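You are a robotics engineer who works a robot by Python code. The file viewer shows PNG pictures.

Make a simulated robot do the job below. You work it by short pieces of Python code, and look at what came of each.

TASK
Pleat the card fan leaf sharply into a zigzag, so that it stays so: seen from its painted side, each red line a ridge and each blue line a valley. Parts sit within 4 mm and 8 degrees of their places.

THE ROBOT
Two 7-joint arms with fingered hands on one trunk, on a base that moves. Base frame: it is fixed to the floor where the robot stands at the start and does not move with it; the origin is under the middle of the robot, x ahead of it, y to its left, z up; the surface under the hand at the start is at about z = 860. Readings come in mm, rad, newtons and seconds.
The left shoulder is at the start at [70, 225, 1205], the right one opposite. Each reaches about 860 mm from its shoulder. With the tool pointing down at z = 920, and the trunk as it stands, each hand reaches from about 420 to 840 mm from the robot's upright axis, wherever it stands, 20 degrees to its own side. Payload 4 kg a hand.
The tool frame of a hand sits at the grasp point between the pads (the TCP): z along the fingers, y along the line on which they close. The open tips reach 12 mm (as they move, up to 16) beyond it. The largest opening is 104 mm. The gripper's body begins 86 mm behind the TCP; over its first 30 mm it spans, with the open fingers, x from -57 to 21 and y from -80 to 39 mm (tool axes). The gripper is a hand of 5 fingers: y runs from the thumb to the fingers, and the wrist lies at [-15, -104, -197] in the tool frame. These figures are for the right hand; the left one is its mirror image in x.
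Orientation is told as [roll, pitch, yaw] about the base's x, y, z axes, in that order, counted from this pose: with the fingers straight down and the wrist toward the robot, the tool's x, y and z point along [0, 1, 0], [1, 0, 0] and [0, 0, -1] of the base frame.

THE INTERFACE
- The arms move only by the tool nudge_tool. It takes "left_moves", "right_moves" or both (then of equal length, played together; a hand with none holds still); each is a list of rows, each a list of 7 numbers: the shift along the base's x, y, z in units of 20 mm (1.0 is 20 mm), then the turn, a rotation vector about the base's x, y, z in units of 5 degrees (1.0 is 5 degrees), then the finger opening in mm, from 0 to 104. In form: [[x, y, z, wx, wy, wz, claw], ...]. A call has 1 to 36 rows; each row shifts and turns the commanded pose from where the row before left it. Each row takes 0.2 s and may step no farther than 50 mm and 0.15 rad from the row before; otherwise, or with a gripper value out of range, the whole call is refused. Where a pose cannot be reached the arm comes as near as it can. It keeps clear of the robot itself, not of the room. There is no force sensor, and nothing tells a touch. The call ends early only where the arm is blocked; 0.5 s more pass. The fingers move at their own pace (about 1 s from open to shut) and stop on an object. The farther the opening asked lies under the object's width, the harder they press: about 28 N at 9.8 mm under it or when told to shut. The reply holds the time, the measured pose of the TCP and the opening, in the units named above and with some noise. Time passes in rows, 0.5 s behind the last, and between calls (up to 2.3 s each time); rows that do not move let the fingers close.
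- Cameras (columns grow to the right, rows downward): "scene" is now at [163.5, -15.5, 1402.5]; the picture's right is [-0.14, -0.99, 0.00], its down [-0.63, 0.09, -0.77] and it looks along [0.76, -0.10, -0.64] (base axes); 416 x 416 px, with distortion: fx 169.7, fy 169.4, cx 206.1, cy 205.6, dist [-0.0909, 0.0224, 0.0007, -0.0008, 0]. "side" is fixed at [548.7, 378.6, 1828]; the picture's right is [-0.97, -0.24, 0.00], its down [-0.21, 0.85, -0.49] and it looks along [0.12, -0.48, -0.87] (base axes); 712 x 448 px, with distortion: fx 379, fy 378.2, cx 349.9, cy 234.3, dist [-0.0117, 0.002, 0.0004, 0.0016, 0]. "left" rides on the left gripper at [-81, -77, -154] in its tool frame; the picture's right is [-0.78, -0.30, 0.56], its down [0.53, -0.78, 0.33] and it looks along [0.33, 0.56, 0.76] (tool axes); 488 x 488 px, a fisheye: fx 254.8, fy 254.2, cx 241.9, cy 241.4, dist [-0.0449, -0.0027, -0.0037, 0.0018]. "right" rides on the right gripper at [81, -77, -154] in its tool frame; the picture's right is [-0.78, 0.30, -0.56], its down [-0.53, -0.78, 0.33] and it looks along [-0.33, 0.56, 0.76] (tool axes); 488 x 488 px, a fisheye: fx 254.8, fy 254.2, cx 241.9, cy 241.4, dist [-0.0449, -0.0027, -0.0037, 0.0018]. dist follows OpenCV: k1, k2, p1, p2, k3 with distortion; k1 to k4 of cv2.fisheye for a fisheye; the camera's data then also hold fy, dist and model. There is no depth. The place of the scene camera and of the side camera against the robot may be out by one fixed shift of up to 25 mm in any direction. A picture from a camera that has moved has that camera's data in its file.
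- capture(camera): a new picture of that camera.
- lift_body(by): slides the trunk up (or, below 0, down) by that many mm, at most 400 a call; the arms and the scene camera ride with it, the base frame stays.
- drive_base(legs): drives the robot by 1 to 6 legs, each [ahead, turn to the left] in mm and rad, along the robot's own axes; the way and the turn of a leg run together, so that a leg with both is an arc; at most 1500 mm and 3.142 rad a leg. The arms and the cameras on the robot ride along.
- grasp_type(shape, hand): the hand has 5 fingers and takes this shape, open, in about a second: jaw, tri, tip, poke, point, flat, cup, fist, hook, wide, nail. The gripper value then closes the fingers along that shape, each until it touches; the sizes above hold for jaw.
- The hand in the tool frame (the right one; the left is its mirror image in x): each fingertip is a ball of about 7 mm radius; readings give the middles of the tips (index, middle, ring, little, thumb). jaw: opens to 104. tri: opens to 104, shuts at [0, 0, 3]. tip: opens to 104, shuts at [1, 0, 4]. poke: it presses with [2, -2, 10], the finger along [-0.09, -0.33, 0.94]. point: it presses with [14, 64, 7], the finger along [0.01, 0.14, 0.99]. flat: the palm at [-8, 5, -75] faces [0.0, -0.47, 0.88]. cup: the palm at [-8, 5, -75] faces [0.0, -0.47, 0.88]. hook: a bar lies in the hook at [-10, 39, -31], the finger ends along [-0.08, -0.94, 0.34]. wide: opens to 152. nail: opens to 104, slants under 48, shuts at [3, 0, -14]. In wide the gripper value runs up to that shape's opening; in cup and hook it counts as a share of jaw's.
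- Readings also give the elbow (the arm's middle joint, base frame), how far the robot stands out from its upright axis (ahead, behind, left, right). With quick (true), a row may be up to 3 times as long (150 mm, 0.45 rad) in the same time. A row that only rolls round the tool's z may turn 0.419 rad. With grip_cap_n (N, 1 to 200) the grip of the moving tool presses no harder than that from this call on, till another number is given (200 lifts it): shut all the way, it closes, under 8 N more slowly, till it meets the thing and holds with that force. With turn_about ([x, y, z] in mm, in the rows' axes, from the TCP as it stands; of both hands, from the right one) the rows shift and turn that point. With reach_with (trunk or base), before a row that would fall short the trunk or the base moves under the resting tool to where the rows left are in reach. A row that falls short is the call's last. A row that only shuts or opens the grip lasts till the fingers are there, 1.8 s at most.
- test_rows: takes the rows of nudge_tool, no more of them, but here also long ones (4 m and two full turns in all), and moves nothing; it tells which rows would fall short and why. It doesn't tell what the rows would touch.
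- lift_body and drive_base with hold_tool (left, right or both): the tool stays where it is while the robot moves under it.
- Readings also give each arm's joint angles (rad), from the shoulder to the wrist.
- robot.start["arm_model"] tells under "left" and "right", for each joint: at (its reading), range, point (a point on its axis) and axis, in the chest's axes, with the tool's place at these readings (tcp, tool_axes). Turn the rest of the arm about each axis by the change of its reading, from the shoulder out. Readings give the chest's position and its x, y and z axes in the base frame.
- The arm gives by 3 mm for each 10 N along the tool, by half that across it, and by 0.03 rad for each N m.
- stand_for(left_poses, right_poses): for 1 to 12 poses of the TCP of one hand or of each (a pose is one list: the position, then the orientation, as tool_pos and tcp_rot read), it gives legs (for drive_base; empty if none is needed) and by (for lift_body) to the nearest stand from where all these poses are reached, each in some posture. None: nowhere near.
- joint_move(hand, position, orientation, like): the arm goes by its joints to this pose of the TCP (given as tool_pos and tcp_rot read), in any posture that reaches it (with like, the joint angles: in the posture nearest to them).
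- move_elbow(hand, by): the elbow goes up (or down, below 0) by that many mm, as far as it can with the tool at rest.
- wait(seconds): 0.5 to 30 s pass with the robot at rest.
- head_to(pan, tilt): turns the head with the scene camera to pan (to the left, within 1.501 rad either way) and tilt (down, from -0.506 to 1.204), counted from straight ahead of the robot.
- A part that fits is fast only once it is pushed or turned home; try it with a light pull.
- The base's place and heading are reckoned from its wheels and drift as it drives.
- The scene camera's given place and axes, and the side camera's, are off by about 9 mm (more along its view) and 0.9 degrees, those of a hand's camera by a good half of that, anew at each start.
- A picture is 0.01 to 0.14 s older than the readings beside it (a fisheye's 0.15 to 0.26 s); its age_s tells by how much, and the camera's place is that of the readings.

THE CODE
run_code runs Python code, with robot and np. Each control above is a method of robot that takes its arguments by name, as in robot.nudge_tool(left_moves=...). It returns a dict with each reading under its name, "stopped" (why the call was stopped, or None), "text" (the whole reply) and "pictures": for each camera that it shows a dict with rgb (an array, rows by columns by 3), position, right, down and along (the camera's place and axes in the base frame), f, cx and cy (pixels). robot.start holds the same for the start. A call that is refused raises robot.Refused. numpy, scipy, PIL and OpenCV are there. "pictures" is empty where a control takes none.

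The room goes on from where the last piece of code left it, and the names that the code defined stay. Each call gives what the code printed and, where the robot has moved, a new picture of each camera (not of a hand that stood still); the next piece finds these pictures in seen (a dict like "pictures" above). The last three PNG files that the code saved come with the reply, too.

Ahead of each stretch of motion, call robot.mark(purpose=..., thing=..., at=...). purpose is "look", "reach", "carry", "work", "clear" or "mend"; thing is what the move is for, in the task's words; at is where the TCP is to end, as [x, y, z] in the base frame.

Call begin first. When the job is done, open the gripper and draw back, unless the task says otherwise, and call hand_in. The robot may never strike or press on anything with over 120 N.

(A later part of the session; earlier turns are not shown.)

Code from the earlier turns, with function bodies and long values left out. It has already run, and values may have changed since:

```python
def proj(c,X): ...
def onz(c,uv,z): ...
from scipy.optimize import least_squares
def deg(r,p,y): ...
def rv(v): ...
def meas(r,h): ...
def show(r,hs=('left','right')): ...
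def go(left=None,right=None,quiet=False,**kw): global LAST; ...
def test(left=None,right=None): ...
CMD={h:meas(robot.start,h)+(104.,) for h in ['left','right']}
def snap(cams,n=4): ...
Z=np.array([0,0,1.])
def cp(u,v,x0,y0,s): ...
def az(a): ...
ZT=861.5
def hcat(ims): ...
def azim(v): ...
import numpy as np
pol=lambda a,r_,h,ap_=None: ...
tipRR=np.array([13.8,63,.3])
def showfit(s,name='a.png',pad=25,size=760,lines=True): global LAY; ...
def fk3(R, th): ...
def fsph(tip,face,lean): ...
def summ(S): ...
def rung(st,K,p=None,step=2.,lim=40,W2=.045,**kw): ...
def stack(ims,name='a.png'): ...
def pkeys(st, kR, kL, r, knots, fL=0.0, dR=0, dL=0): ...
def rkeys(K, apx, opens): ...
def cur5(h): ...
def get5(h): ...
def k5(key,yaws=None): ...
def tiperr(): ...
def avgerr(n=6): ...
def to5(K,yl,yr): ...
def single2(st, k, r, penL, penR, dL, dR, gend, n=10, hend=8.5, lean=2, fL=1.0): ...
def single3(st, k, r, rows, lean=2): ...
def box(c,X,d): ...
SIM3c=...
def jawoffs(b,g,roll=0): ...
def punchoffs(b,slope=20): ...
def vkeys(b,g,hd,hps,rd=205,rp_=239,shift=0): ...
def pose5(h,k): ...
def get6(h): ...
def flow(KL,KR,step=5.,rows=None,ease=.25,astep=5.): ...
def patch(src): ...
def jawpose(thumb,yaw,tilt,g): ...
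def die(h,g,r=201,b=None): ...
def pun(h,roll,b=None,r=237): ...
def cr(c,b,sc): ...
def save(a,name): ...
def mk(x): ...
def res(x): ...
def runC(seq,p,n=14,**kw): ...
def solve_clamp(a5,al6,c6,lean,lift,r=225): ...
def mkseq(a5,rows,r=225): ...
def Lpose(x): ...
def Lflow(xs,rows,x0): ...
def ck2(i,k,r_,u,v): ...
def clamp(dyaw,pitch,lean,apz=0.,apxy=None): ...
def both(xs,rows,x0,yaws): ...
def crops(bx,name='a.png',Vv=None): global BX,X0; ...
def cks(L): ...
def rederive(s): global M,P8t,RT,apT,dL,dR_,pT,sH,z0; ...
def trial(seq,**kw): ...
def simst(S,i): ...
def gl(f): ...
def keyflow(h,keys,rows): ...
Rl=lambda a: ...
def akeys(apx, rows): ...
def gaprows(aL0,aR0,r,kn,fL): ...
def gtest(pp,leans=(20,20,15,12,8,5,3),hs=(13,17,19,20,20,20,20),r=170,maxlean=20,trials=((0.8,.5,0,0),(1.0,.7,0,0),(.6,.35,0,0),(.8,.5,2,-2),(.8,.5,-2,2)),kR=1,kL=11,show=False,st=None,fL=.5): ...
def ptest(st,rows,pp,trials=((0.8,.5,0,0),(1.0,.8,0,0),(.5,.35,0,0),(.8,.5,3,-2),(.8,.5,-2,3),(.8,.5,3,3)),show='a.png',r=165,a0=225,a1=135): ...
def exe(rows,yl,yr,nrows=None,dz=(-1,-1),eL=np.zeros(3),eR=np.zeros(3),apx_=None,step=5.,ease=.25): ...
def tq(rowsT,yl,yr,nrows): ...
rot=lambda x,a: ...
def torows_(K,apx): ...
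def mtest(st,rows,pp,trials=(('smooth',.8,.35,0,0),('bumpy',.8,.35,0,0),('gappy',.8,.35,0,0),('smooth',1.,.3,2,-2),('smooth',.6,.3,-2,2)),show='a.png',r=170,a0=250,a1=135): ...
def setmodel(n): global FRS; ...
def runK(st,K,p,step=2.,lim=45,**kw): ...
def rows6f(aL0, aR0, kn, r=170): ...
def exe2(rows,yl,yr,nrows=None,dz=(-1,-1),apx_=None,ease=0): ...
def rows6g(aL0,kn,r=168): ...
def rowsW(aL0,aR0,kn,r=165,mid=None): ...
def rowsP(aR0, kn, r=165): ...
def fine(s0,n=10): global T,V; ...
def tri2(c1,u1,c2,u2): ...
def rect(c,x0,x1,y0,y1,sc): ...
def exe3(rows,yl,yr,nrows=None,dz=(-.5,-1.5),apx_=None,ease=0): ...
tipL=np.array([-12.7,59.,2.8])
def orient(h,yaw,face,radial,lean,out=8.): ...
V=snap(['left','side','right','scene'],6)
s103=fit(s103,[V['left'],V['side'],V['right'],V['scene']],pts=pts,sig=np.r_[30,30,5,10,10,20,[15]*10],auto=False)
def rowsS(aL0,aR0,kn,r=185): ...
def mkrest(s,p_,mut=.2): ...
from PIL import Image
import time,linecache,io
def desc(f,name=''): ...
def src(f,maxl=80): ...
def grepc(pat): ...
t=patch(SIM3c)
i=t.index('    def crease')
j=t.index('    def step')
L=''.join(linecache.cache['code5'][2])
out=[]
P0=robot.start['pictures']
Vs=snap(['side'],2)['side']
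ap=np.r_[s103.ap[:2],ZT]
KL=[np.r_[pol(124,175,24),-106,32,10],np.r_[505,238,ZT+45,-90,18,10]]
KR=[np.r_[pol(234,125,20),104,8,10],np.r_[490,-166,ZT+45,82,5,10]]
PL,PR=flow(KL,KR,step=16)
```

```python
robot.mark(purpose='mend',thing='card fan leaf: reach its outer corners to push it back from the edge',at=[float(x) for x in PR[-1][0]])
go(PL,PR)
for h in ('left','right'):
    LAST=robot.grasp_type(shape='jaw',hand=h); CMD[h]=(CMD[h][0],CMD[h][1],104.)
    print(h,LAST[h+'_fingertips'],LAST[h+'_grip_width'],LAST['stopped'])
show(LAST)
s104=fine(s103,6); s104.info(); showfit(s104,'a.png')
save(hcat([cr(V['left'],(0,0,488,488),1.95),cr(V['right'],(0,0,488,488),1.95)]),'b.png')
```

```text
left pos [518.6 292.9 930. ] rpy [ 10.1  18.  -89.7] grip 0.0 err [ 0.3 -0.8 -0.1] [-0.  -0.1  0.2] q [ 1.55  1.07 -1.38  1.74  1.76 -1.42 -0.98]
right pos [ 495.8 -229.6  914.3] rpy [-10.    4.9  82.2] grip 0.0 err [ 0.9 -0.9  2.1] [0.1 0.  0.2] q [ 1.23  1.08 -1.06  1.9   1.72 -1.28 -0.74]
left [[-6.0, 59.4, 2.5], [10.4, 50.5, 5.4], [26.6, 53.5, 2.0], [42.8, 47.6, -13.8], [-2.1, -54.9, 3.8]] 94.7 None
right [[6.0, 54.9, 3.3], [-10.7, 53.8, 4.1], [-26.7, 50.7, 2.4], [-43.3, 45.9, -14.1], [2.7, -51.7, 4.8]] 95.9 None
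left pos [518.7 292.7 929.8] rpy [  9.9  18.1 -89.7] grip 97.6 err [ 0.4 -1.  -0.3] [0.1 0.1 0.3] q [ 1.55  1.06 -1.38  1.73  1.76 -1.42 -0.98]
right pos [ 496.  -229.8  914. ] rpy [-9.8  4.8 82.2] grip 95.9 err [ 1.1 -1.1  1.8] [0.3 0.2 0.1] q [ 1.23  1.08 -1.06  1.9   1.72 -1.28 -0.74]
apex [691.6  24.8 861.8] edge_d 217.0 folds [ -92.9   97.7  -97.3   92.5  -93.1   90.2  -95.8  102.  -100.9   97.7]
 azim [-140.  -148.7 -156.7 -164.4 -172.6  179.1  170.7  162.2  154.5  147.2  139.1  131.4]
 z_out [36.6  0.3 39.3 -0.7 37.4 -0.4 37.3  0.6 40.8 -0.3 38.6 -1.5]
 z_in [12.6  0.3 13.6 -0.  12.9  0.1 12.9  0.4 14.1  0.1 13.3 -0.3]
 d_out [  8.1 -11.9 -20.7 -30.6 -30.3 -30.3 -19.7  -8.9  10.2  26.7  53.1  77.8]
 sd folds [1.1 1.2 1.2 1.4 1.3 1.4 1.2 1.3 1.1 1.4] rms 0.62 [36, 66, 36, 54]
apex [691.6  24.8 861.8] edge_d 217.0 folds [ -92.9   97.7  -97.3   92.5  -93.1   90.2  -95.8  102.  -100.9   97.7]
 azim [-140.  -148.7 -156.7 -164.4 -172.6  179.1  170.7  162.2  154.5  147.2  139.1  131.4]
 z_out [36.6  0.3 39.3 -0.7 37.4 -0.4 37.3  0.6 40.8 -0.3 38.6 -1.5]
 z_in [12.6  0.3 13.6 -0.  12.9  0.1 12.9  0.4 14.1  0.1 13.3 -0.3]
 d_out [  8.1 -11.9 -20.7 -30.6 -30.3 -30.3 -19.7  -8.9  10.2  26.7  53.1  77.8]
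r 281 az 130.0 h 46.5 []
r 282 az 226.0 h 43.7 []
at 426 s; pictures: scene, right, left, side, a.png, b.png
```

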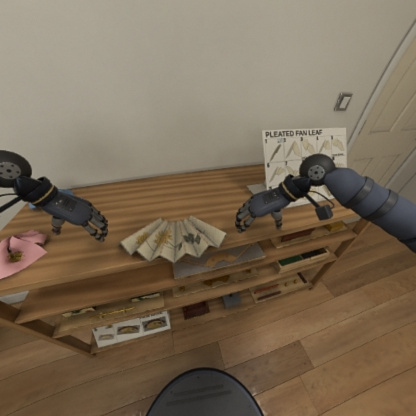

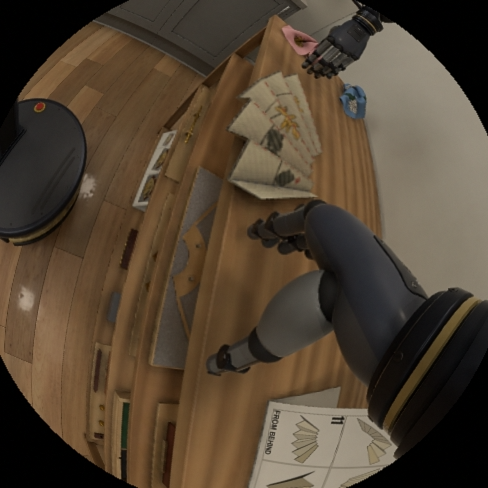

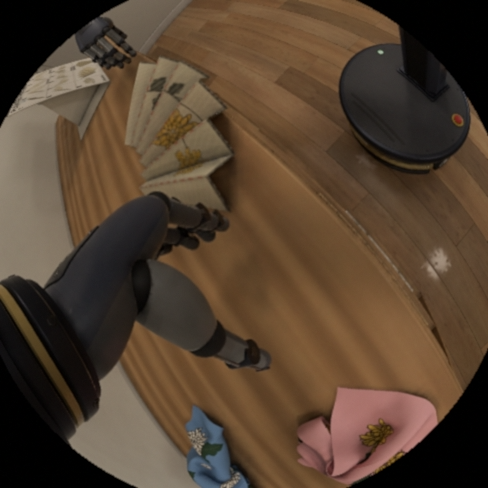

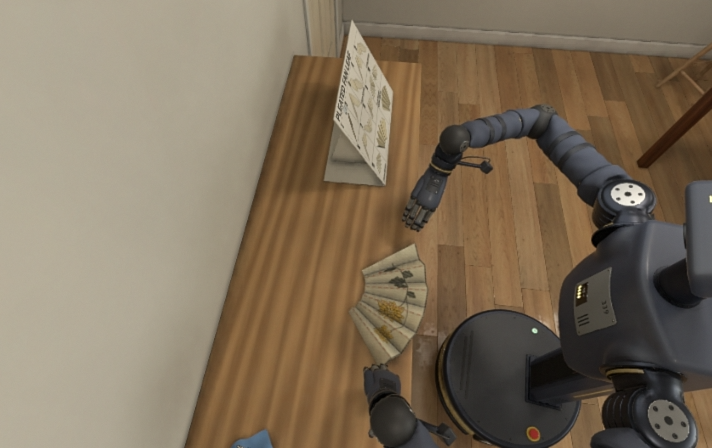

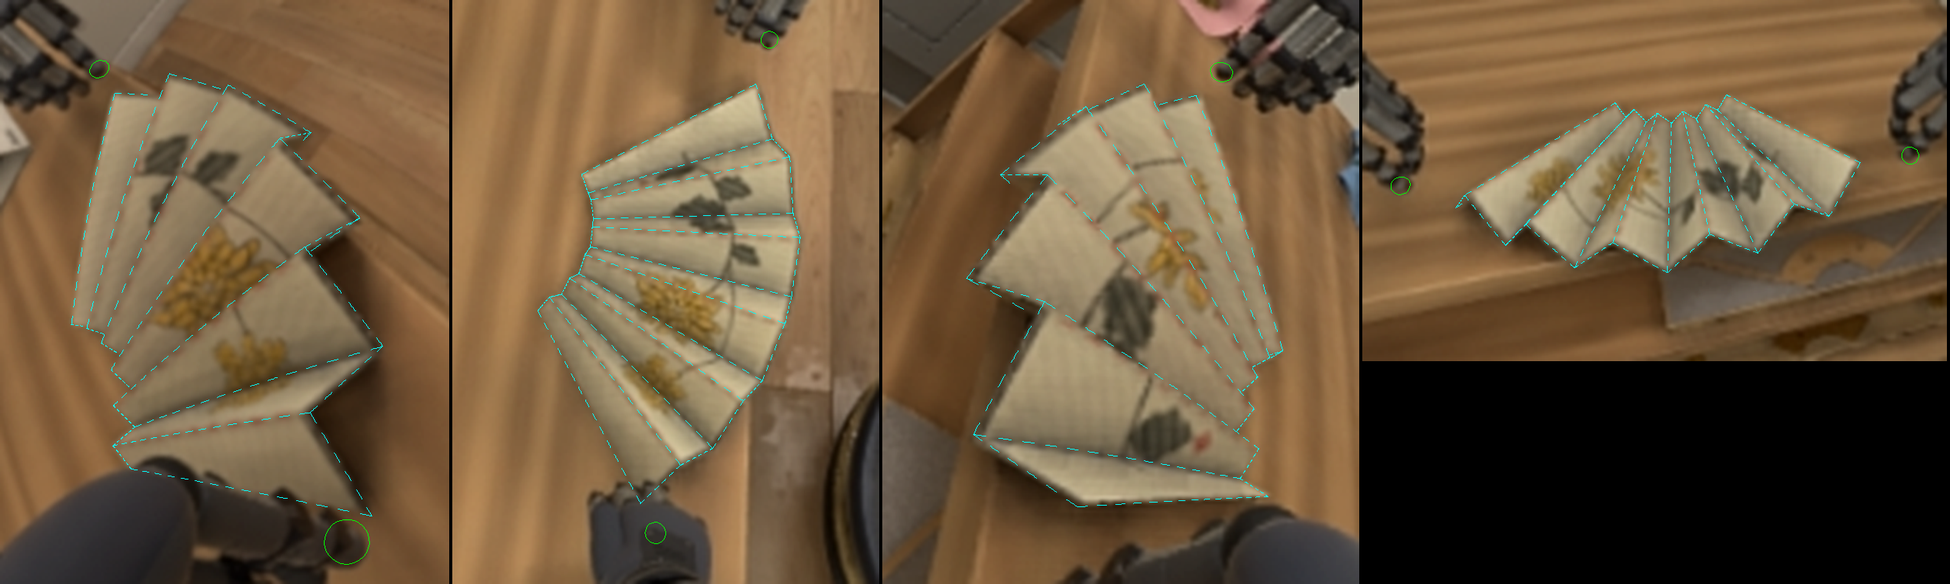

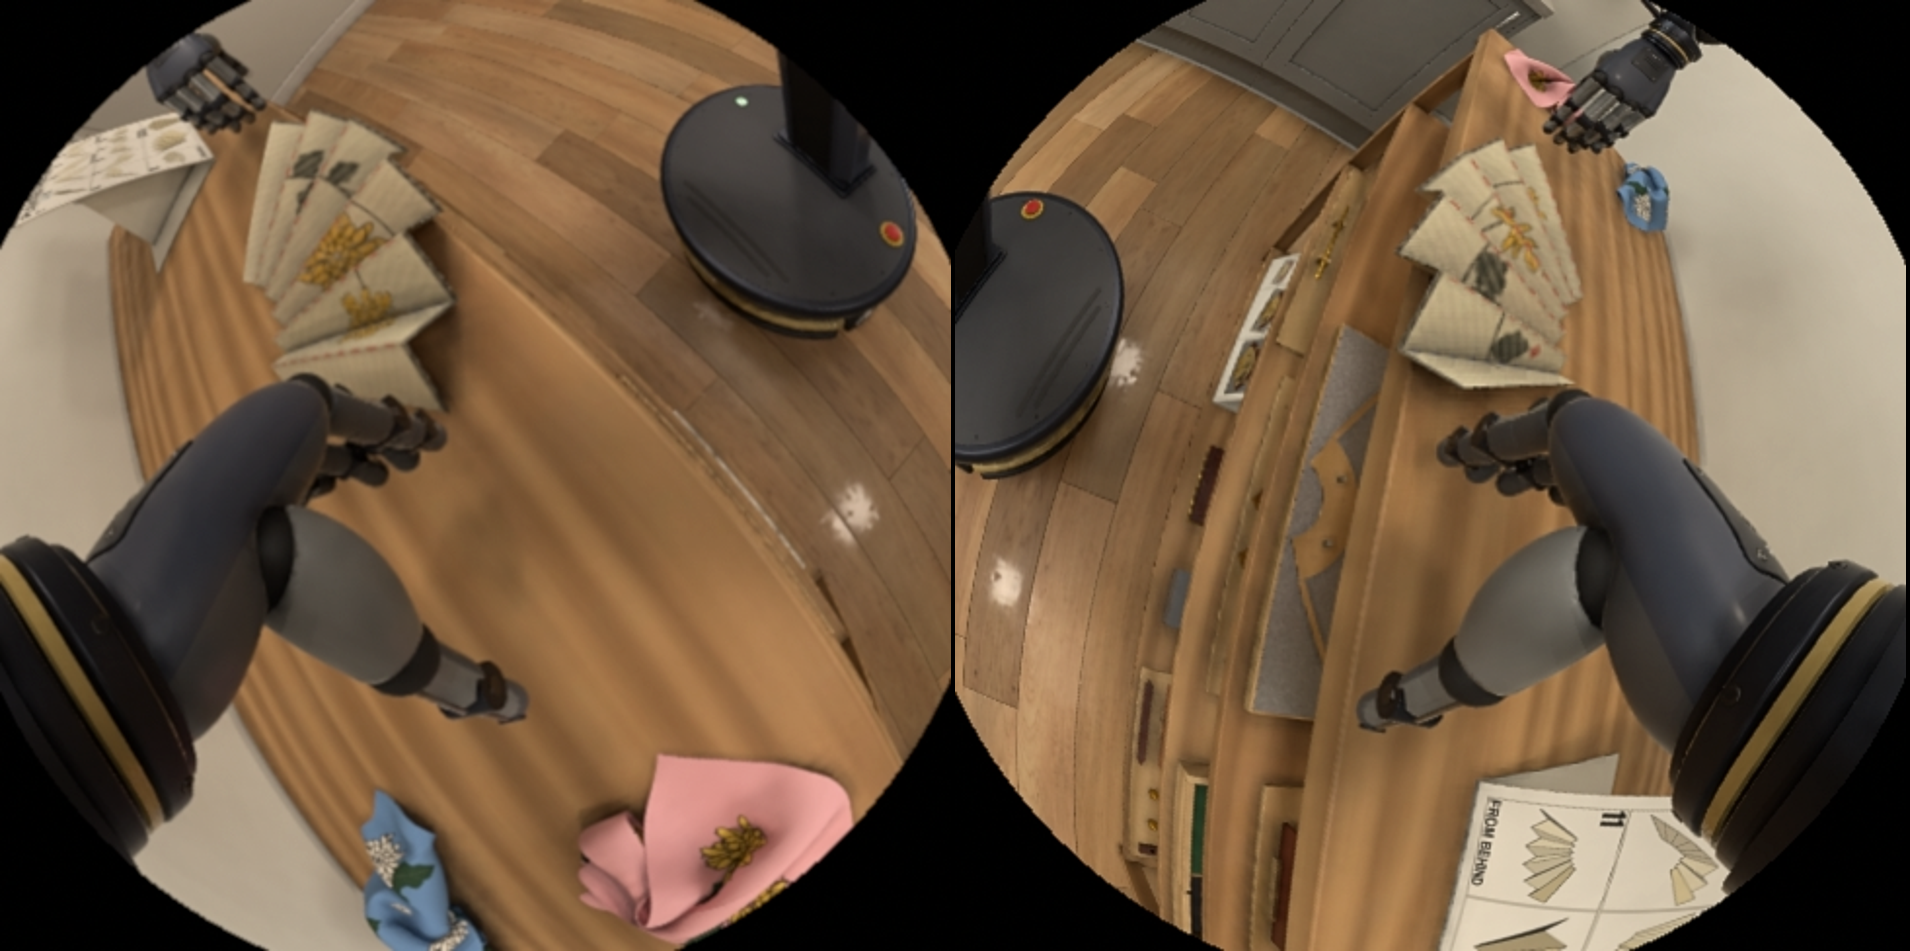

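```python
V=snap(['left','right','scene','side'],8)
rd=V['side']['read']
for h in ('left','right'): print(h,np.round(rd[h+'_fingertips'],1).tolist(),rd[h+'_grip_width'])
crops([('left',(70,10,150,90),8),('right',(285,10,365,90),8),('scene',(60,185,120,255),9)],'a.png')
crops([('left',(140,175,250,285),8),('right',(230,185,340,295),8)],'b.png')
crops([('scene',(225,180,295,250),12),('side',(395,170,455,240),12)],'c.png')
```

```text
Traceback (most recent call last):
  File "code295", line 3, in <module>
    for h in ('left','right'): print(h,np.round(rd[h+'_fingertips'],1).tolist(),rd[h+'_grip_width'])
                                                ~~^^^^^^^^^^^^^^^^^
KeyError: 'left_fingertips'
at 434 s; pictures: none, as the robot has not moved
```

```python
for h in ('left','right'):
    rd=V[h]['read']; print(list(rd.keys()))
    if h+'_fingertips' in rd: print(h,np.round(rd[h+'_fingertips'],1).tolist(),rd[h+'_grip_width'])
crops([('left',(70,10,150,90),8),('right',(285,10,365,90),8),('scene',(60,185,120,255),9)],'a.png')
crops([('left',(140,175,250,285),8),('right',(230,185,340,295),8)],'b.png')
crops([('scene',(225,180,295,250),12),('side',(395,170,455,240),12)],'c.png')
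```

```text
[]
[]
X0 [np.int64(0), np.int64(644), np.int64(1288)]
X0 [np.int64(0), np.int64(884)]
X0 [np.int64(0), np.int64(844)]
at 434 s; pictures: a.png, b.png, c.png
```

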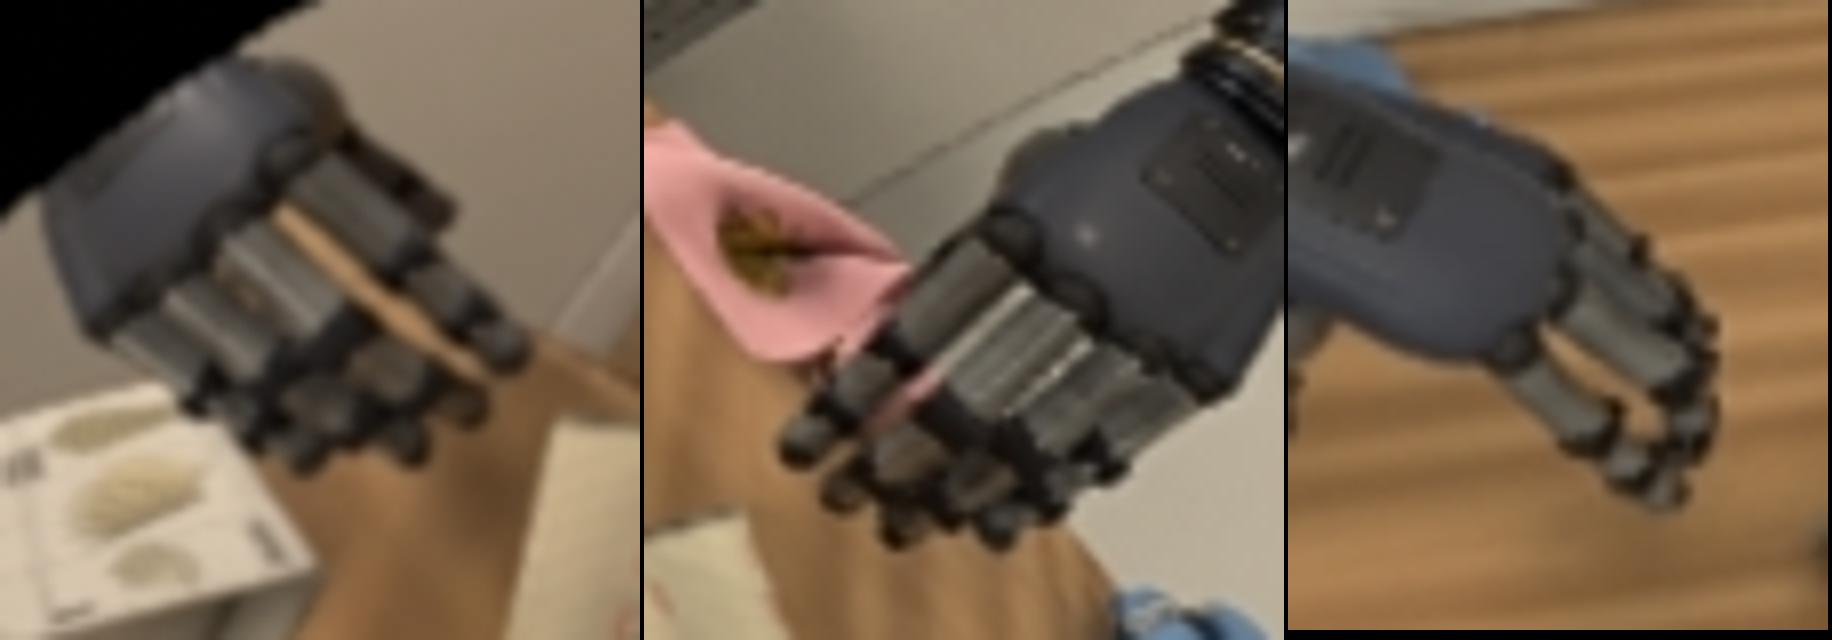

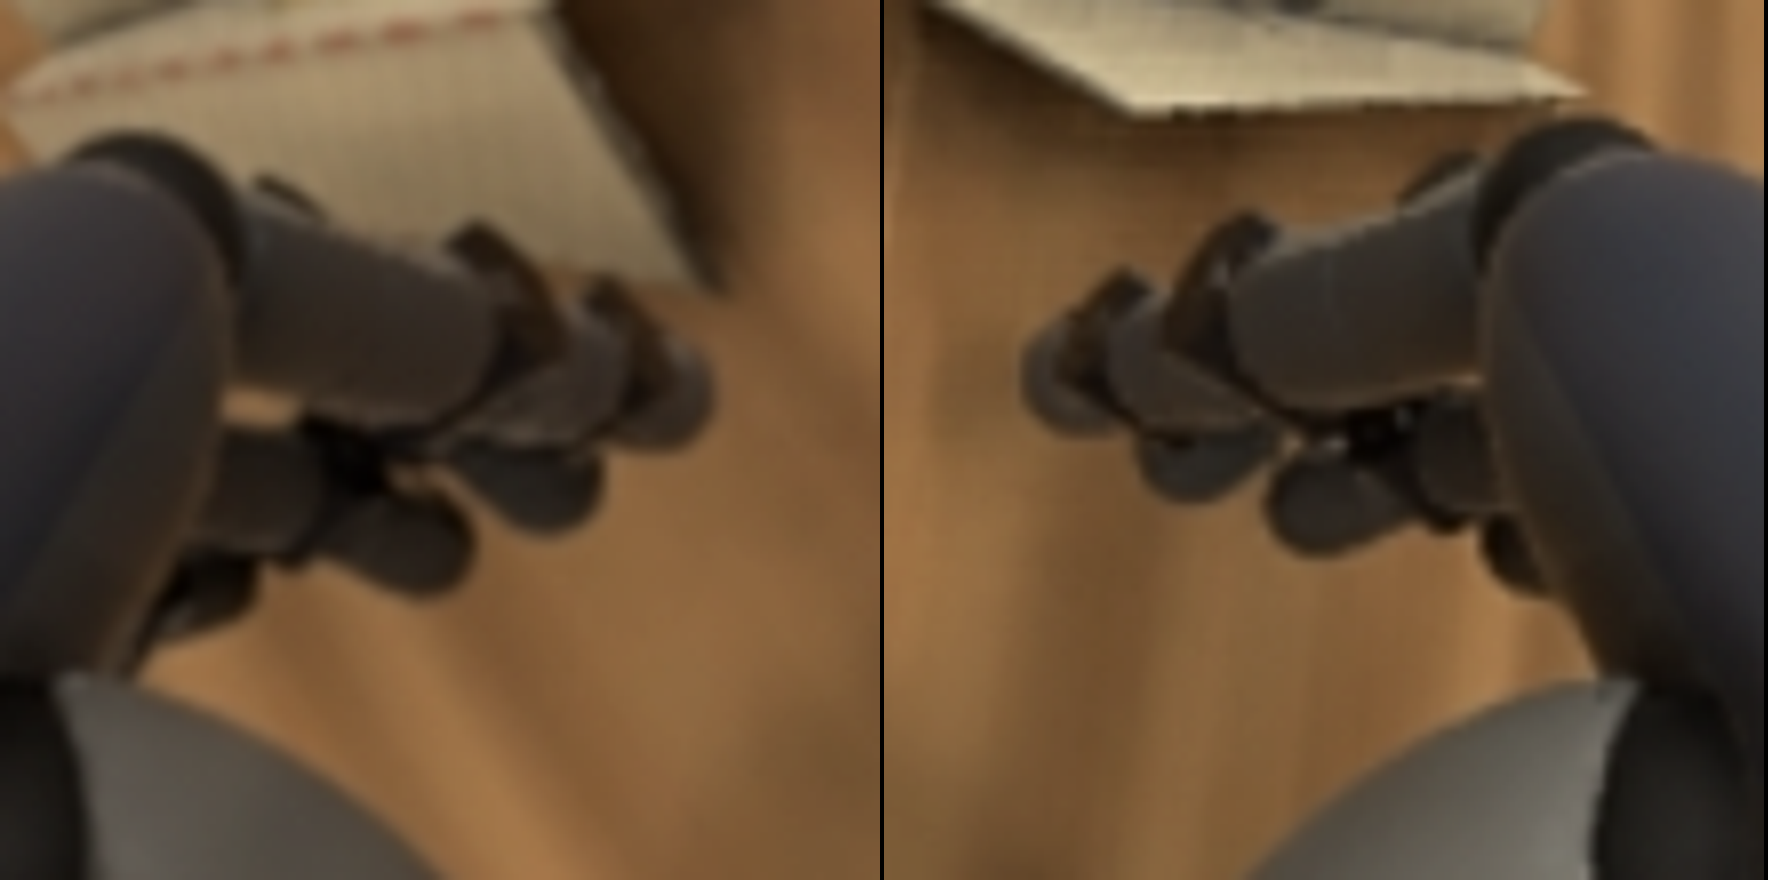

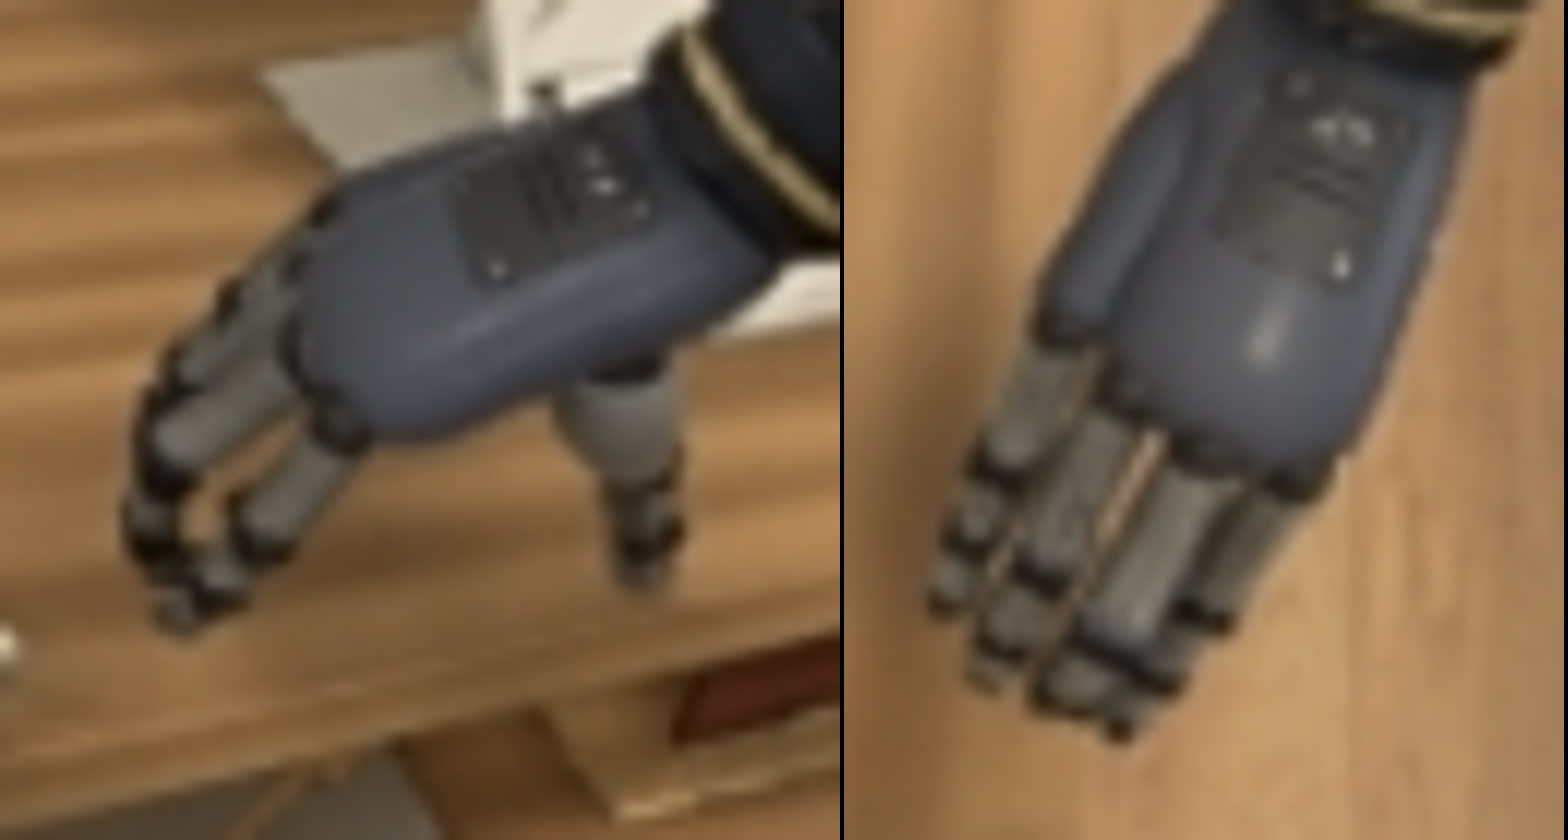

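```python
LAST=robot.wait(seconds=0.5)
for h in ('left','right'): print(h,LAST[h+'_fingertips'],LAST[h+'_grip_width'])
obs={'scene':((225,180,0,12),{'iM':(335,425),'iP':(262,530),'iD':(215,585),'iT':(180,610),'mM':(300,345),'mP':(160,462),'mD':(150,548),'thT':(640,560)}),
'side':((395,170,844,12),{'iM':(1290,480),'iP':(1205,615),'iD':(1160,680),'iT':(1115,722),'mM':(1205,455),'mP':(1120,655),'mD':(1078,698),'rM':(1120,400),'rP':(1045,580),'rD':(1005,650),'rT':(990,668)}),
'left':((70,10,0,8),{'iM':(275,170),'iP':(415,255),'iD':(470,310),'iT':(503,348),'mM':(215,235),'mP':(345,330),'mD':(425,385),'mT':(463,403),'rM':(155,285),'rP':(280,380),'rD':(365,425),'rT':(406,440),'lT':(308,452)}),
'right':((230,185,884,8),{'iT':(1078,380),'iD':(1130,350),'iP':(1245,325),'mT':(1195,448),'rT':(1320,502)})}
pR,RR_=meas(LAST,'right'); ft=np.array(LAST['right_fingertips'])
known={'iT':ft[0],'mT':ft[1],'rT':ft[2],'lT':ft[3],'thT':ft[4]}
px={c:{k:cp(u-x0_,v,x0,y0,s) for k,(u,v) in d.items()} for c,((x0,y0,x0_,s),d) in obs.items()}
P_=lambda c,x:np.ravel(proj(V[c],pR+RR_@x))[:2]
bias={c:np.mean([px[c][k]-P_(c,known[k]) for k in px[c] if k in known],0) for c in px}
for c in px: print(c,np.round(bias[c],1),[ (k,np.round(px[c][k]-P_(c,known[k])-bias[c],1).tolist()) for k in px[c] if k in known])
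JT={}
for k in ['iD','iP','iM','mD','mP','mM','rD','rP','rM']:
    cs=[c for c in px if k in px[c]]
    r_=least_squares(lambda x:np.concatenate([px[c][k]-bias[c]-P_(c,x) for c in cs]),[0,50,-30.]); JT[k]=r_.x; print(k,np.round(r_.x,1),cs,np.round(r_.fun,1))
for f_ in 'imr':
    ch=[known[f_+'T'],JT[f_+'D'],JT[f_+'P'],JT[f_+'M']]; print(f_,np.round(np.linalg.norm(np.diff(ch,axis=0),axis=1),1))
```

```text
left [[-6.0, 59.4, 2.5], [10.6, 58.7, 4.1], [27.2, 59.3, 0.0], [42.4, 56.9, -19.7], [0.1, -60.0, 1.0]] 97.6
right [[5.0, 57.0, 3.1], [-11.1, 58.5, 3.1], [-27.1, 60.1, 0.3], [-44.1, 57.4, -19.0], [0.8, -59.5, 0.8]] 97.0
scene [-1.9  1.7] [('iT', [-0.5, 0.1]), ('thT', [0.5, -0.1])]
side [ 3.8 -2.8] [('iT', [-0.1, 0.3]), ('rT', [0.1, -0.3])]
left [-3.5 -2.2] [('iT', [-0.3, -0.4]), ('mT', [0.4, 0.7]), ('rT', [-0.2, -0.0]), ('lT', [0.1, -0.3])]
right [-0.2  3.1] [('iT', [-0.5, 0.2]), ('mT', [0.0, 0.0]), ('rT', [0.5, -0.3])]
iD [  8.2  51.1 -11.9] ['scene', 'side', 'left', 'right'] [-0.1 -0.1  0.4  0.1 -0.2  0.2 -0.1  0. ]
iP [  9.4  42.2 -33.9] ['scene', 'side', 'left', 'right'] [ 0.  -0.6  0.4  0.3  0.4  0.   0.1  0.1]
iM [  9.1  30.4 -80.3] ['scene', 'side', 'left'] [-0.2  0.8  0.9 -0.3 -0.6  0.8]
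mD [ -9.   64.8 -11.1] ['scene', 'side', 'left'] [-0.1  1.1  0.9 -0.2 -0.7  0.8]
mP [ -8.   65.6 -42.8] ['scene', 'side', 'left'] [ 0.2 -0.2  0.9  0.1 -0.1  0.7]
mM [-11.2  34.4 -82. ] ['scene', 'side', 'left'] [-0.2  0.2  1.3 -0.4 -0.2  1. ]
rD [-28.1  61.4 -14.5] ['side', 'left'] [ 0.5 -0.1 -0.1  0.4]
rP [-29.5  56.2 -42.7] ['side', 'left'] [ 1.  -0.1 -0.1  0.8]
rM [-31.8  29.  -83. ] ['side', 'left'] [ 0.8 -0.1 -0.1  0.6]
i [16.4 23.8 47.9]
m [15.7 31.7 50.2]
r [14.9 28.7 48.7]
at 436 s; pictures: scene, side
```

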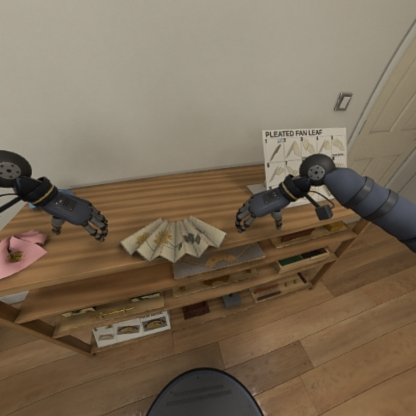

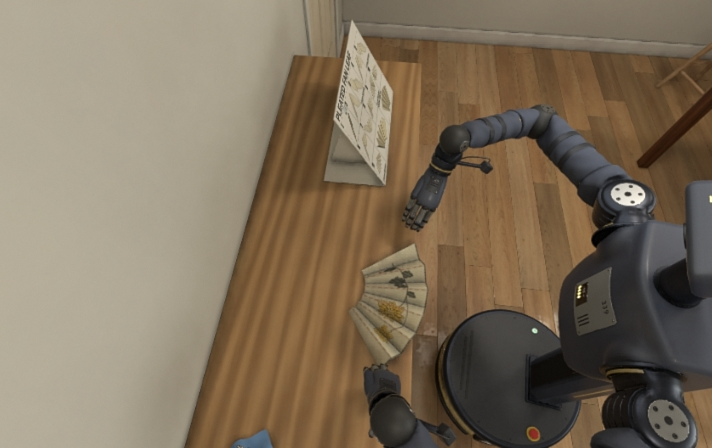

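```python
HR=np.array([[[5.5,58,3],[8,51.5,-12],[9.4,42.5,-34],[9,30,-80]],
             [[-11,59,4],[-9.5,65,-11],[-9,65.6,-42.8],[-11,34,-82]],
             [[-27.3,59.6,0],[-28,61.6,-14.5],[-29.5,56.5,-42.7],[-31.8,29,-83]],
             [[-43.3,57.2,-19],[-45,55,-32],[-47,47,-52],[-49,24,-83]]],float)
HRAD=np.array([[7,7.3,8.2,9.5],[7,7.6,8.6,9.5],[7,7.4,8.3,9.5],[6.5,6.8,7.6,9]])
HG={'right':HR,'left':HR*np.array([-1,1,1])}
def segseg(p1,d1,p2,d2):
    r=p1-p2; a=(d1*d1).sum(-1); e=(d2*d2).sum(-1); f=(d2*r).sum(-1); c=(d1*r).sum(-1); b=(d1*d2).sum(-1)
    s=np.clip((b*f-c*e)/np.maximum(a*e-b*b,1e-6),0,1); t=np.clip((b*s+f)/e,0,1); s=np.clip((b*t-c)/a,0,1)
    return s,t
# edges: (line a, r a, line b, r b, panel)
EDG=[[(11,85,11,250,10),(11,250,10,250,10),(10,85,10,250,10),(10,250,9,250,9),(9,250,8,250,8),(8,85,8,250,8)],
     [(0,85,0,250,0),(0,250,1,250,0),(1,250,2,250,1),(2,85,2,250,1),(2,250,3,250,2),(4,85,4,250,3)]]
EDG=np.array(EDG); PAN=np.array([[10,9,8],[0,1,2]])
t=patch(SIM3c).replace('class Sim:','class SimH:'); i0=t.index('        U=off[:,-1]'); i1=t.index('    def step')
t=t[:i0]+'''        J_=(T-a)[:,None,None]+off   # hand, finger, joint
        Pj=J_[:,:,:3].reshape(24,3); Qa=closest(E,N,Pj); pj=np.repeat(PAN,12,axis=0); Q1=Qa[np.arange(24)[:,None],pj]; D1=Pj[:,None]-Q1; r1=np.repeat(np.tile(s.rad[:,:3].ravel(),2),3)
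        p1=J_[:,:,:3].reshape(2,12,1,3); d1=np.diff(J_,axis=2).reshape(2,12,1,3)
        p2=(E[EDG[...,0]]*EDG[...,1,None])[:,None]; d2=(E[EDG[...,2]]*EDG[...,3,None])[:,None]-p2
        u,v=segseg(p1,d1,p2,d2); Q2=p2+d2*v[...,None]; D2=p1+d1*u[...,None]-Q2
        ra=s.rad[:,:3].reshape(1,12,1); rb=s.rad[:,1:].reshape(1,12,1); r2=ra+(rb-ra)*u-np.where((u<=0)|(u>=1),50,0)
        Q=np.vstack([Q1.reshape(-1,3),Q2.reshape(-1,3)]); D=np.vstack([D1.reshape(-1,3),D2.reshape(-1,3)]); d=np.linalg.norm(D,axis=1)
        return E,N,Xv,gv,Q,D/np.maximum(d,1e-6)[:,None],d-np.r_[r1,r2.ravel()]-.4
    rad=HRAD
    CH=np.r_[np.repeat([0,1],36),np.repeat([0,1],72)]; CP=np.r_[np.repeat(PAN,12,axis=0).ravel(),np.repeat(EDG[:,None,:,4],12,axis=1).ravel()]
    CF=np.r_[np.tile(np.repeat(np.arange(4),9),2),np.tile(np.repeat(np.arange(4),18),2)]
'''+t[t.index('    def crease') if t.index('    def crease')>i0 else i1:]
t=t.replace('m,j=np.where(gs<tol)','m=np.where(gs<tol)[0]; j=s.CP[m]').replace('Q[m,j]','Q[m]').replace('Dn[m,j]','Dn[m]').replace('gs[m,j]','gs[m]').replace('h=mm//7','h=s.CH[mm]')
t=t[:t.index('def fsph')]
SRCH=t; exec(SRCH)
def hR_(h,yaw,pitch,roll): return rv([0,0,np.radians(yaw)])@deg(0,pitch,0)@rv([0,np.radians(roll*(1 if h=='left' else -1)),0])
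def hkey(h,pos,yaw,pitch,roll,G=None):
    G=(HG if G is None else G)[h]; R=hR_(h,yaw,pitch,roll); return (np.array(pos,float),(G-HG[h][2,0])@R.T)   # reference: ring fingertip
def drawH(S,idx=None,name='a.png',cols=3,sc=1.45):
    from PIL import ImageDraw
    ims=[]
    for i,(a,R,th,T_,off,F,p) in enumerate(S.rec):
        if idx is not None and i not in idx: continue
        E,N=fk3(R,th); im=Image.new('RGB',(int(440*sc),int(215*sc)),'white'); D=ImageDraw.Draw(im); c0=(T_[0]+T_[1])/2
        ux=az(S.A+90); uy=az(S.A)
        Pf=lambda X:((220+(X-c0)@ux)*sc,(95-X[2])*sc); Pt=lambda X:((220+(X-c0)@ux)*sc,(135+(X-c0)@uy)*sc)
        D.line([(0,95*sc),(2000,95*sc)],fill=(150,100,50))
        for h in range(2):
            for f_,col in enumerate(['orange','red','blue','cyan']):
                for k in range(3):
                    X=T_[h]+off[h][f_,k]; rr=HRAD[f_,k]*sc
                    for PP in (Pf,Pt): c=PP(X); D.ellipse([c[0]-rr,c[1]-rr,c[0]+rr,c[1]+rr],outline=col)
                D.line([Pf(T_[h]+o) for o in off[h][f_]],fill=col)
        D.line([Pf(a+e*250) for e in E],fill='black',width=2); D.line([Pt(a+e*250) for e in E],fill='black',width=2)
        for k in (0,11): D.line([Pt(a+E[k]*250),Pt(a+E[k]*215)],fill='black',width=2)
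        D.text((2,0),'%d: '%i+' '.join('%d'%abs(x) for x in np.degrees(th))+'   set '+' '.join('%d'%x for x in p),fill='black')
        D.text((2,10),'F %.1f/%.1f %.1f/%.1f'%(np.hypot(*F[0,:2]),F[0,2],np.hypot(*F[1,:2]),F[1,2]),fill='red'); D.rectangle([0,0,im.size[0]-1,im.size[1]-1],outline='gray'); ims.append(np.array(im))
    while len(ims)%cols: ims.append(ims[0]*0+255)
    save(np.vstack([np.hstack(ims[i:i+cols]) for i in range(0,len(ims),cols)]),name)
p104=np.abs(s104.fo)+1; sR=mkrest(s104,p104); sR.info()
```

```text
Traceback (most recent call last):
  File "code298", line 29, in <module>
    t=t[:t.index('def fsph')]
         ~~~~~~~^^^^^^^^^^^^
ValueError: substring not found
at 436 s; pictures: none, as the robot has not moved
```

```python
print(t[-300:]); SRCH=t; exec(SRCH)
def hR_(h,yaw,pitch,roll): return rv([0,0,np.radians(yaw)])@deg(0,pitch,0)@rv([0,np.radians(roll*(1 if h=='left' else -1)),0])
def hkey(h,pos,yaw,pitch,roll,G=None):
    G=(HG if G is None else G)[h]; R=hR_(h,yaw,pitch,roll); return (np.array(pos,float),(G-HG[h][2,0])@R.T)   # reference: ring fingertip
def drawH(S,idx=None,name='a.png',cols=3,sc=1.45):
    from PIL import ImageDraw
    ims=[]
    for i,(a,R,th,T_,off,F,p) in enumerate(S.rec):
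        if idx is not None and i not in idx: continue
        E,N=fk3(R,th); im=Image.new('RGB',(int(440*sc),int(215*sc)),'white'); D=ImageDraw.Draw(im); c0=(T_[0]+T_[1])/2
        ux=az(S.A+90); uy=az(S.A)
        Pf=lambda X:((220+(X-c0)@ux)*sc,(95-X[2])*sc); Pt=lambda X:((220+(X-c0)@ux)*sc,(135+(X-c0)@uy)*sc)
        D.line([(0,95*sc),(2000,95*sc)],fill=(150,100,50))
        for h in range(2):
            for f_,col in enumerate(['orange','red','blue','cyan']):
                for k in range(3):
                    X=T_[h]+off[h][f_,k]; rr=HRAD[f_,k]*sc
                    for PP in (Pf,Pt): c=PP(X); D.ellipse([c[0]-rr,c[1]-rr,c[0]+rr,c[1]+rr],outline=col)
                D.line([Pf(T_[h]+o) for o in off[h][f_]],fill=col)
        D.line([Pf(a+e*250) for e in E],fill='black',width=2); D.line([Pt(a+e*250) for e in E],fill='black',width=2)
        for k in (0,11): D.line([Pt(a+E[k]*250),Pt(a+E[k]*215)],fill='black',width=2)
        D.text((2,0),'%d: '%i+' '.join('%d'%abs(x) for x in np.degrees(th))+'   set '+' '.join('%d'%x for x in p),fill='black')
        D.text((2,10),'F %.1f/%.1f %.1f/%.1f'%(np.hypot(*F[0,:2]),F[0,2],np.hypot(*F[1,:2]),F[1,2]),fill='red'); D.rectangle([0,0,im.size[0]-1,im.size[1]-1],outline='gray'); ims.append(np.array(im))
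    while len(ims)%cols: ims.append(ims[0]*0+255)
    save(np.vstack([np.hstack(ims[i:i+cols]) for i in range(0,len(ims),cols)]),name)
p104=np.abs(s104.fo)+1; sR=mkrest(s104,p104); sR.info()
def ckeys(st,rows,A=None,G=None,eL_=0,eR_=0):
    # rows: wL,xL,hL,toeL,pitchL,rollL, wR,xR,hR,toeR,pitchR,rollR ; w lateral from the axis, x along the axis from the apex (ring fingertip)
    E=st.M()[1]; A=(azim(E[0])%360+azim(E[11])%360)/2 if A is None else A; a0=np.r_[st.ap[:2],ZT]
    return [(hkey('left',a0+az(A-90)*r[0]+az(A)*r[1]+Z*r[2]+eL_,A-270+r[3],r[4],r[5],G),hkey('right',a0+az(A+90)*r[6]+az(A)*r[7]+Z*r[8]+eR_,A-90-r[9],r[10],r[11],G)) for r in rows],A
def runH(st,rows,p,step=2.5,lim=60,G=None,eL_=0,eR_=0,A=None,**kw):
    K,A=ckeys(st,rows,A,G,eL_,eR_); S=SimH(st,K[0],p=p.copy(),**kw); S.A=A
    for i,k_ in enumerate(K):
        S.run([k_],step); a,R,th=S.rec[-1][:3]
        if i>2 and (a[2]+fk3(R,th)[0][1::2,2]*200).max()>lim: break
    return S
ws=[190,172,160,140,120,100,80,60,45,32,22,15,11]
rows=[(w-6*(w>40)*w/172,177,np.interp(w,[15,80],[14,11]),np.interp(w,[20,60],[-14,-5]),np.interp(w,[20,100],[2,10]),0, w+6*w/172,175,np.interp(w,[15,172],[16,11]),-14,2,0) for w in ws]
t0=time.time(); S=runH(sR,rows,p104,muf=.35,mut=.2); print(summ(S),time.time()-t0); drawH(S,idx=range(1,13))
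```

```text
]-k0[i][0]) for i in range(2))/step)))
            for t in np.arange(1,n+1)/n: s.step([(k0[i][0]*(1-t)+kf[i][0]*t,k0[i][1]*(1-t)+kf[i][1]*t) for i in range(2)])
            s.last=kf
            if rec: s.rec.append((s.a.copy(),s.R.copy(),s.th.copy(),s.T.copy(),s.off.copy(),s.F.copy(),s.p.copy()))

apex [691.6  24.8 861.5] edge_d 217.0 folds [ -93.2   98.8  -97.4   93.5  -93.3   90.5  -97.5  102.2 -101.4   98.2]
 azim [-140.2 -149.  -156.8 -164.5 -172.7  179.1  170.7  162.2  154.7  147.2  139.4  131.6]
 z_out [35.5 -0.  39.8 -0.  38.2 -0.  37.3 -0.  40.8 -0.  39.6 -0. ]
 z_in [12.1 -0.  13.5 -0.  13.  -0.  12.7 -0.  13.9 -0.  13.5 -0. ]
 d_out [  7.6 -12.5 -20.7 -30.7 -30.1 -30.3 -19.5  -8.9   9.8  26.5  52.4  77.2]
set 104 104 104 104 104 104 104 104 104 104 up 7 Fmax 12 5.609150409698486
at 436 s; pictures: a.png
```

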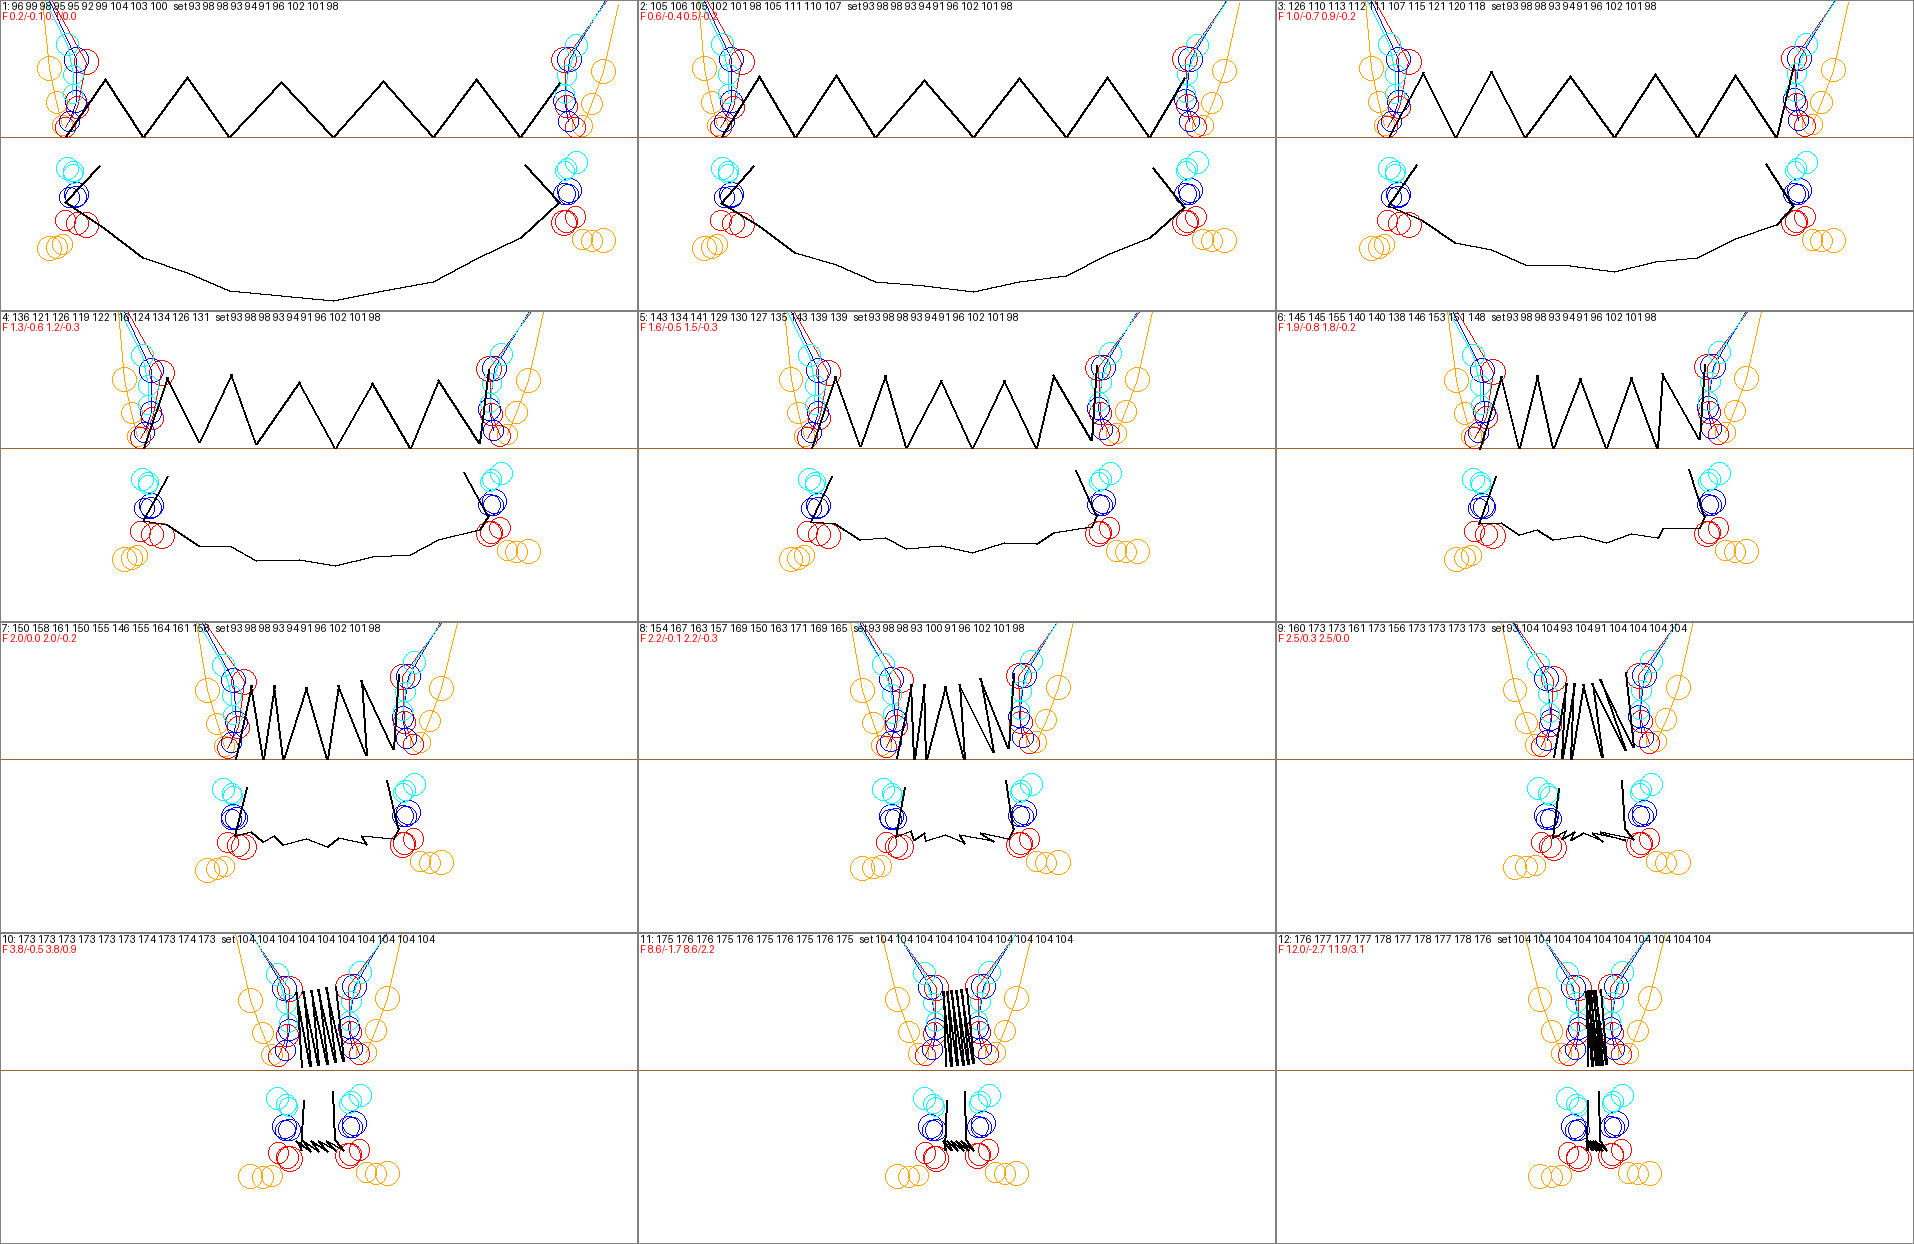

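```python
import os,multiprocessing as mp; print(os.cpu_count(), len(os.sched_getaffinity(0)))
def mkrows(xL=177,xR=175,hL=(14,13),hR=(16,13),toeL=(-14,-5),toeR=(-14,-14),pL=(2,8),pR=(2,2),rol=0,ws=(190,172,160,140,120,100,80,60,45,32,22,15)):
    I=np.interp
    return [(w-6*w/172,xL,I(w,[15,80],hL),I(w,[20,60],toeL),I(w,[20,100],pL),rol, w+6*w/172,xR,I(w,[15,172],hR),I(w,[20,60],toeR),I(w,[20,100],pR),rol) for w in ws]
def pertG(seed,amp=2.):
    g=np.random.default_rng(seed); out={}
    for h in HG:
        d=g.normal(0,amp,(4,4,3))*np.array([.3,.7,1,1])[None,:,None]*np.array([.4,1,.3]); out[h]=HG[h]+d
    return out
def info(S):
    a,R,th,T_=S.rec[-1][:4]; return summ(S)+' rT %d %d'%tuple(np.linalg.norm(T_-a,axis=1))+' n%d'%len(S.rec)
ux=az(175.5)
TR=[dict(muf=.2,mut=.15),dict(muf=.8,mut=.4),dict(muf=.35,mut=.2,k=2.4),dict(muf=.35,mut=.2,eL_=ux*6,eR_=ux*6),dict(muf=.35,mut=.2,eL_=-ux*6,eR_=-ux*6),dict(muf=.35,mut=.2,eL_=ux*5+Z*3,eR_=-ux*5-Z*2),dict(muf=.35,mut=.2,eL_=-ux*5-Z*2,eR_=ux*5+Z*3),dict(muf=.3,mut=.2,G=pertG(1)),dict(muf=.3,mut=.2,G=pertG(2)),dict(muf=.5,mut=.2,k=5,G=pertG(3))]
t0=time.time(); SS=[]
for i,kw in enumerate(TR):
    S=runH(sR,mkrows(),p104,step=3,**kw); SS.append(S); print(i,info(S),round(time.time()-t0))
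```

```text
2 2
0 set 93 98 98 93 104 89 96 102 101 98 up 96 Fmax 2 rT 239 230 n8 3
1 set 104 104 104 104 104 104 104 104 104 104 up 1 Fmax 9 rT 238 232 n12 9
2 set 93 88 98 93 86 91 69 102 91 98 up 85 Fmax 3 rT 242 239 n6 11
3 set 104 104 104 104 104 104 104 104 104 104 up 9 Fmax 8 rT 245 256 n12 16
4 set 104 104 104 104 104 104 104 104 104 104 up 5 Fmax 9 rT 236 234 n12 20
5 set 104 104 104 104 104 104 104 104 104 104 up 5 Fmax 10 rT 240 237 n12 24
6 set 104 104 104 104 104 104 104 104 104 104 up 7 Fmax 9 rT 237 238 n12 29
7 set 104 104 104 104 104 104 104 104 104 104 up 12 Fmax 9 rT 236 233 n12 34
8 set 104 104 104 104 104 104 104 104 104 104 up 7 Fmax 8 rT 236 236 n12 38
9 set 104 104 104 104 104 104 104 104 104 103 up 2 Fmax 28 rT 235 236 n12 43
at 436 s; pictures: none, as the robot has not moved
```

```python
drawH(SS[0],idx=range(2,8),name='a.png'); drawH(SS[2],idx=range(0,6),name='b.png')
```

```text
at 436 s; pictures: a.png, b.png
```

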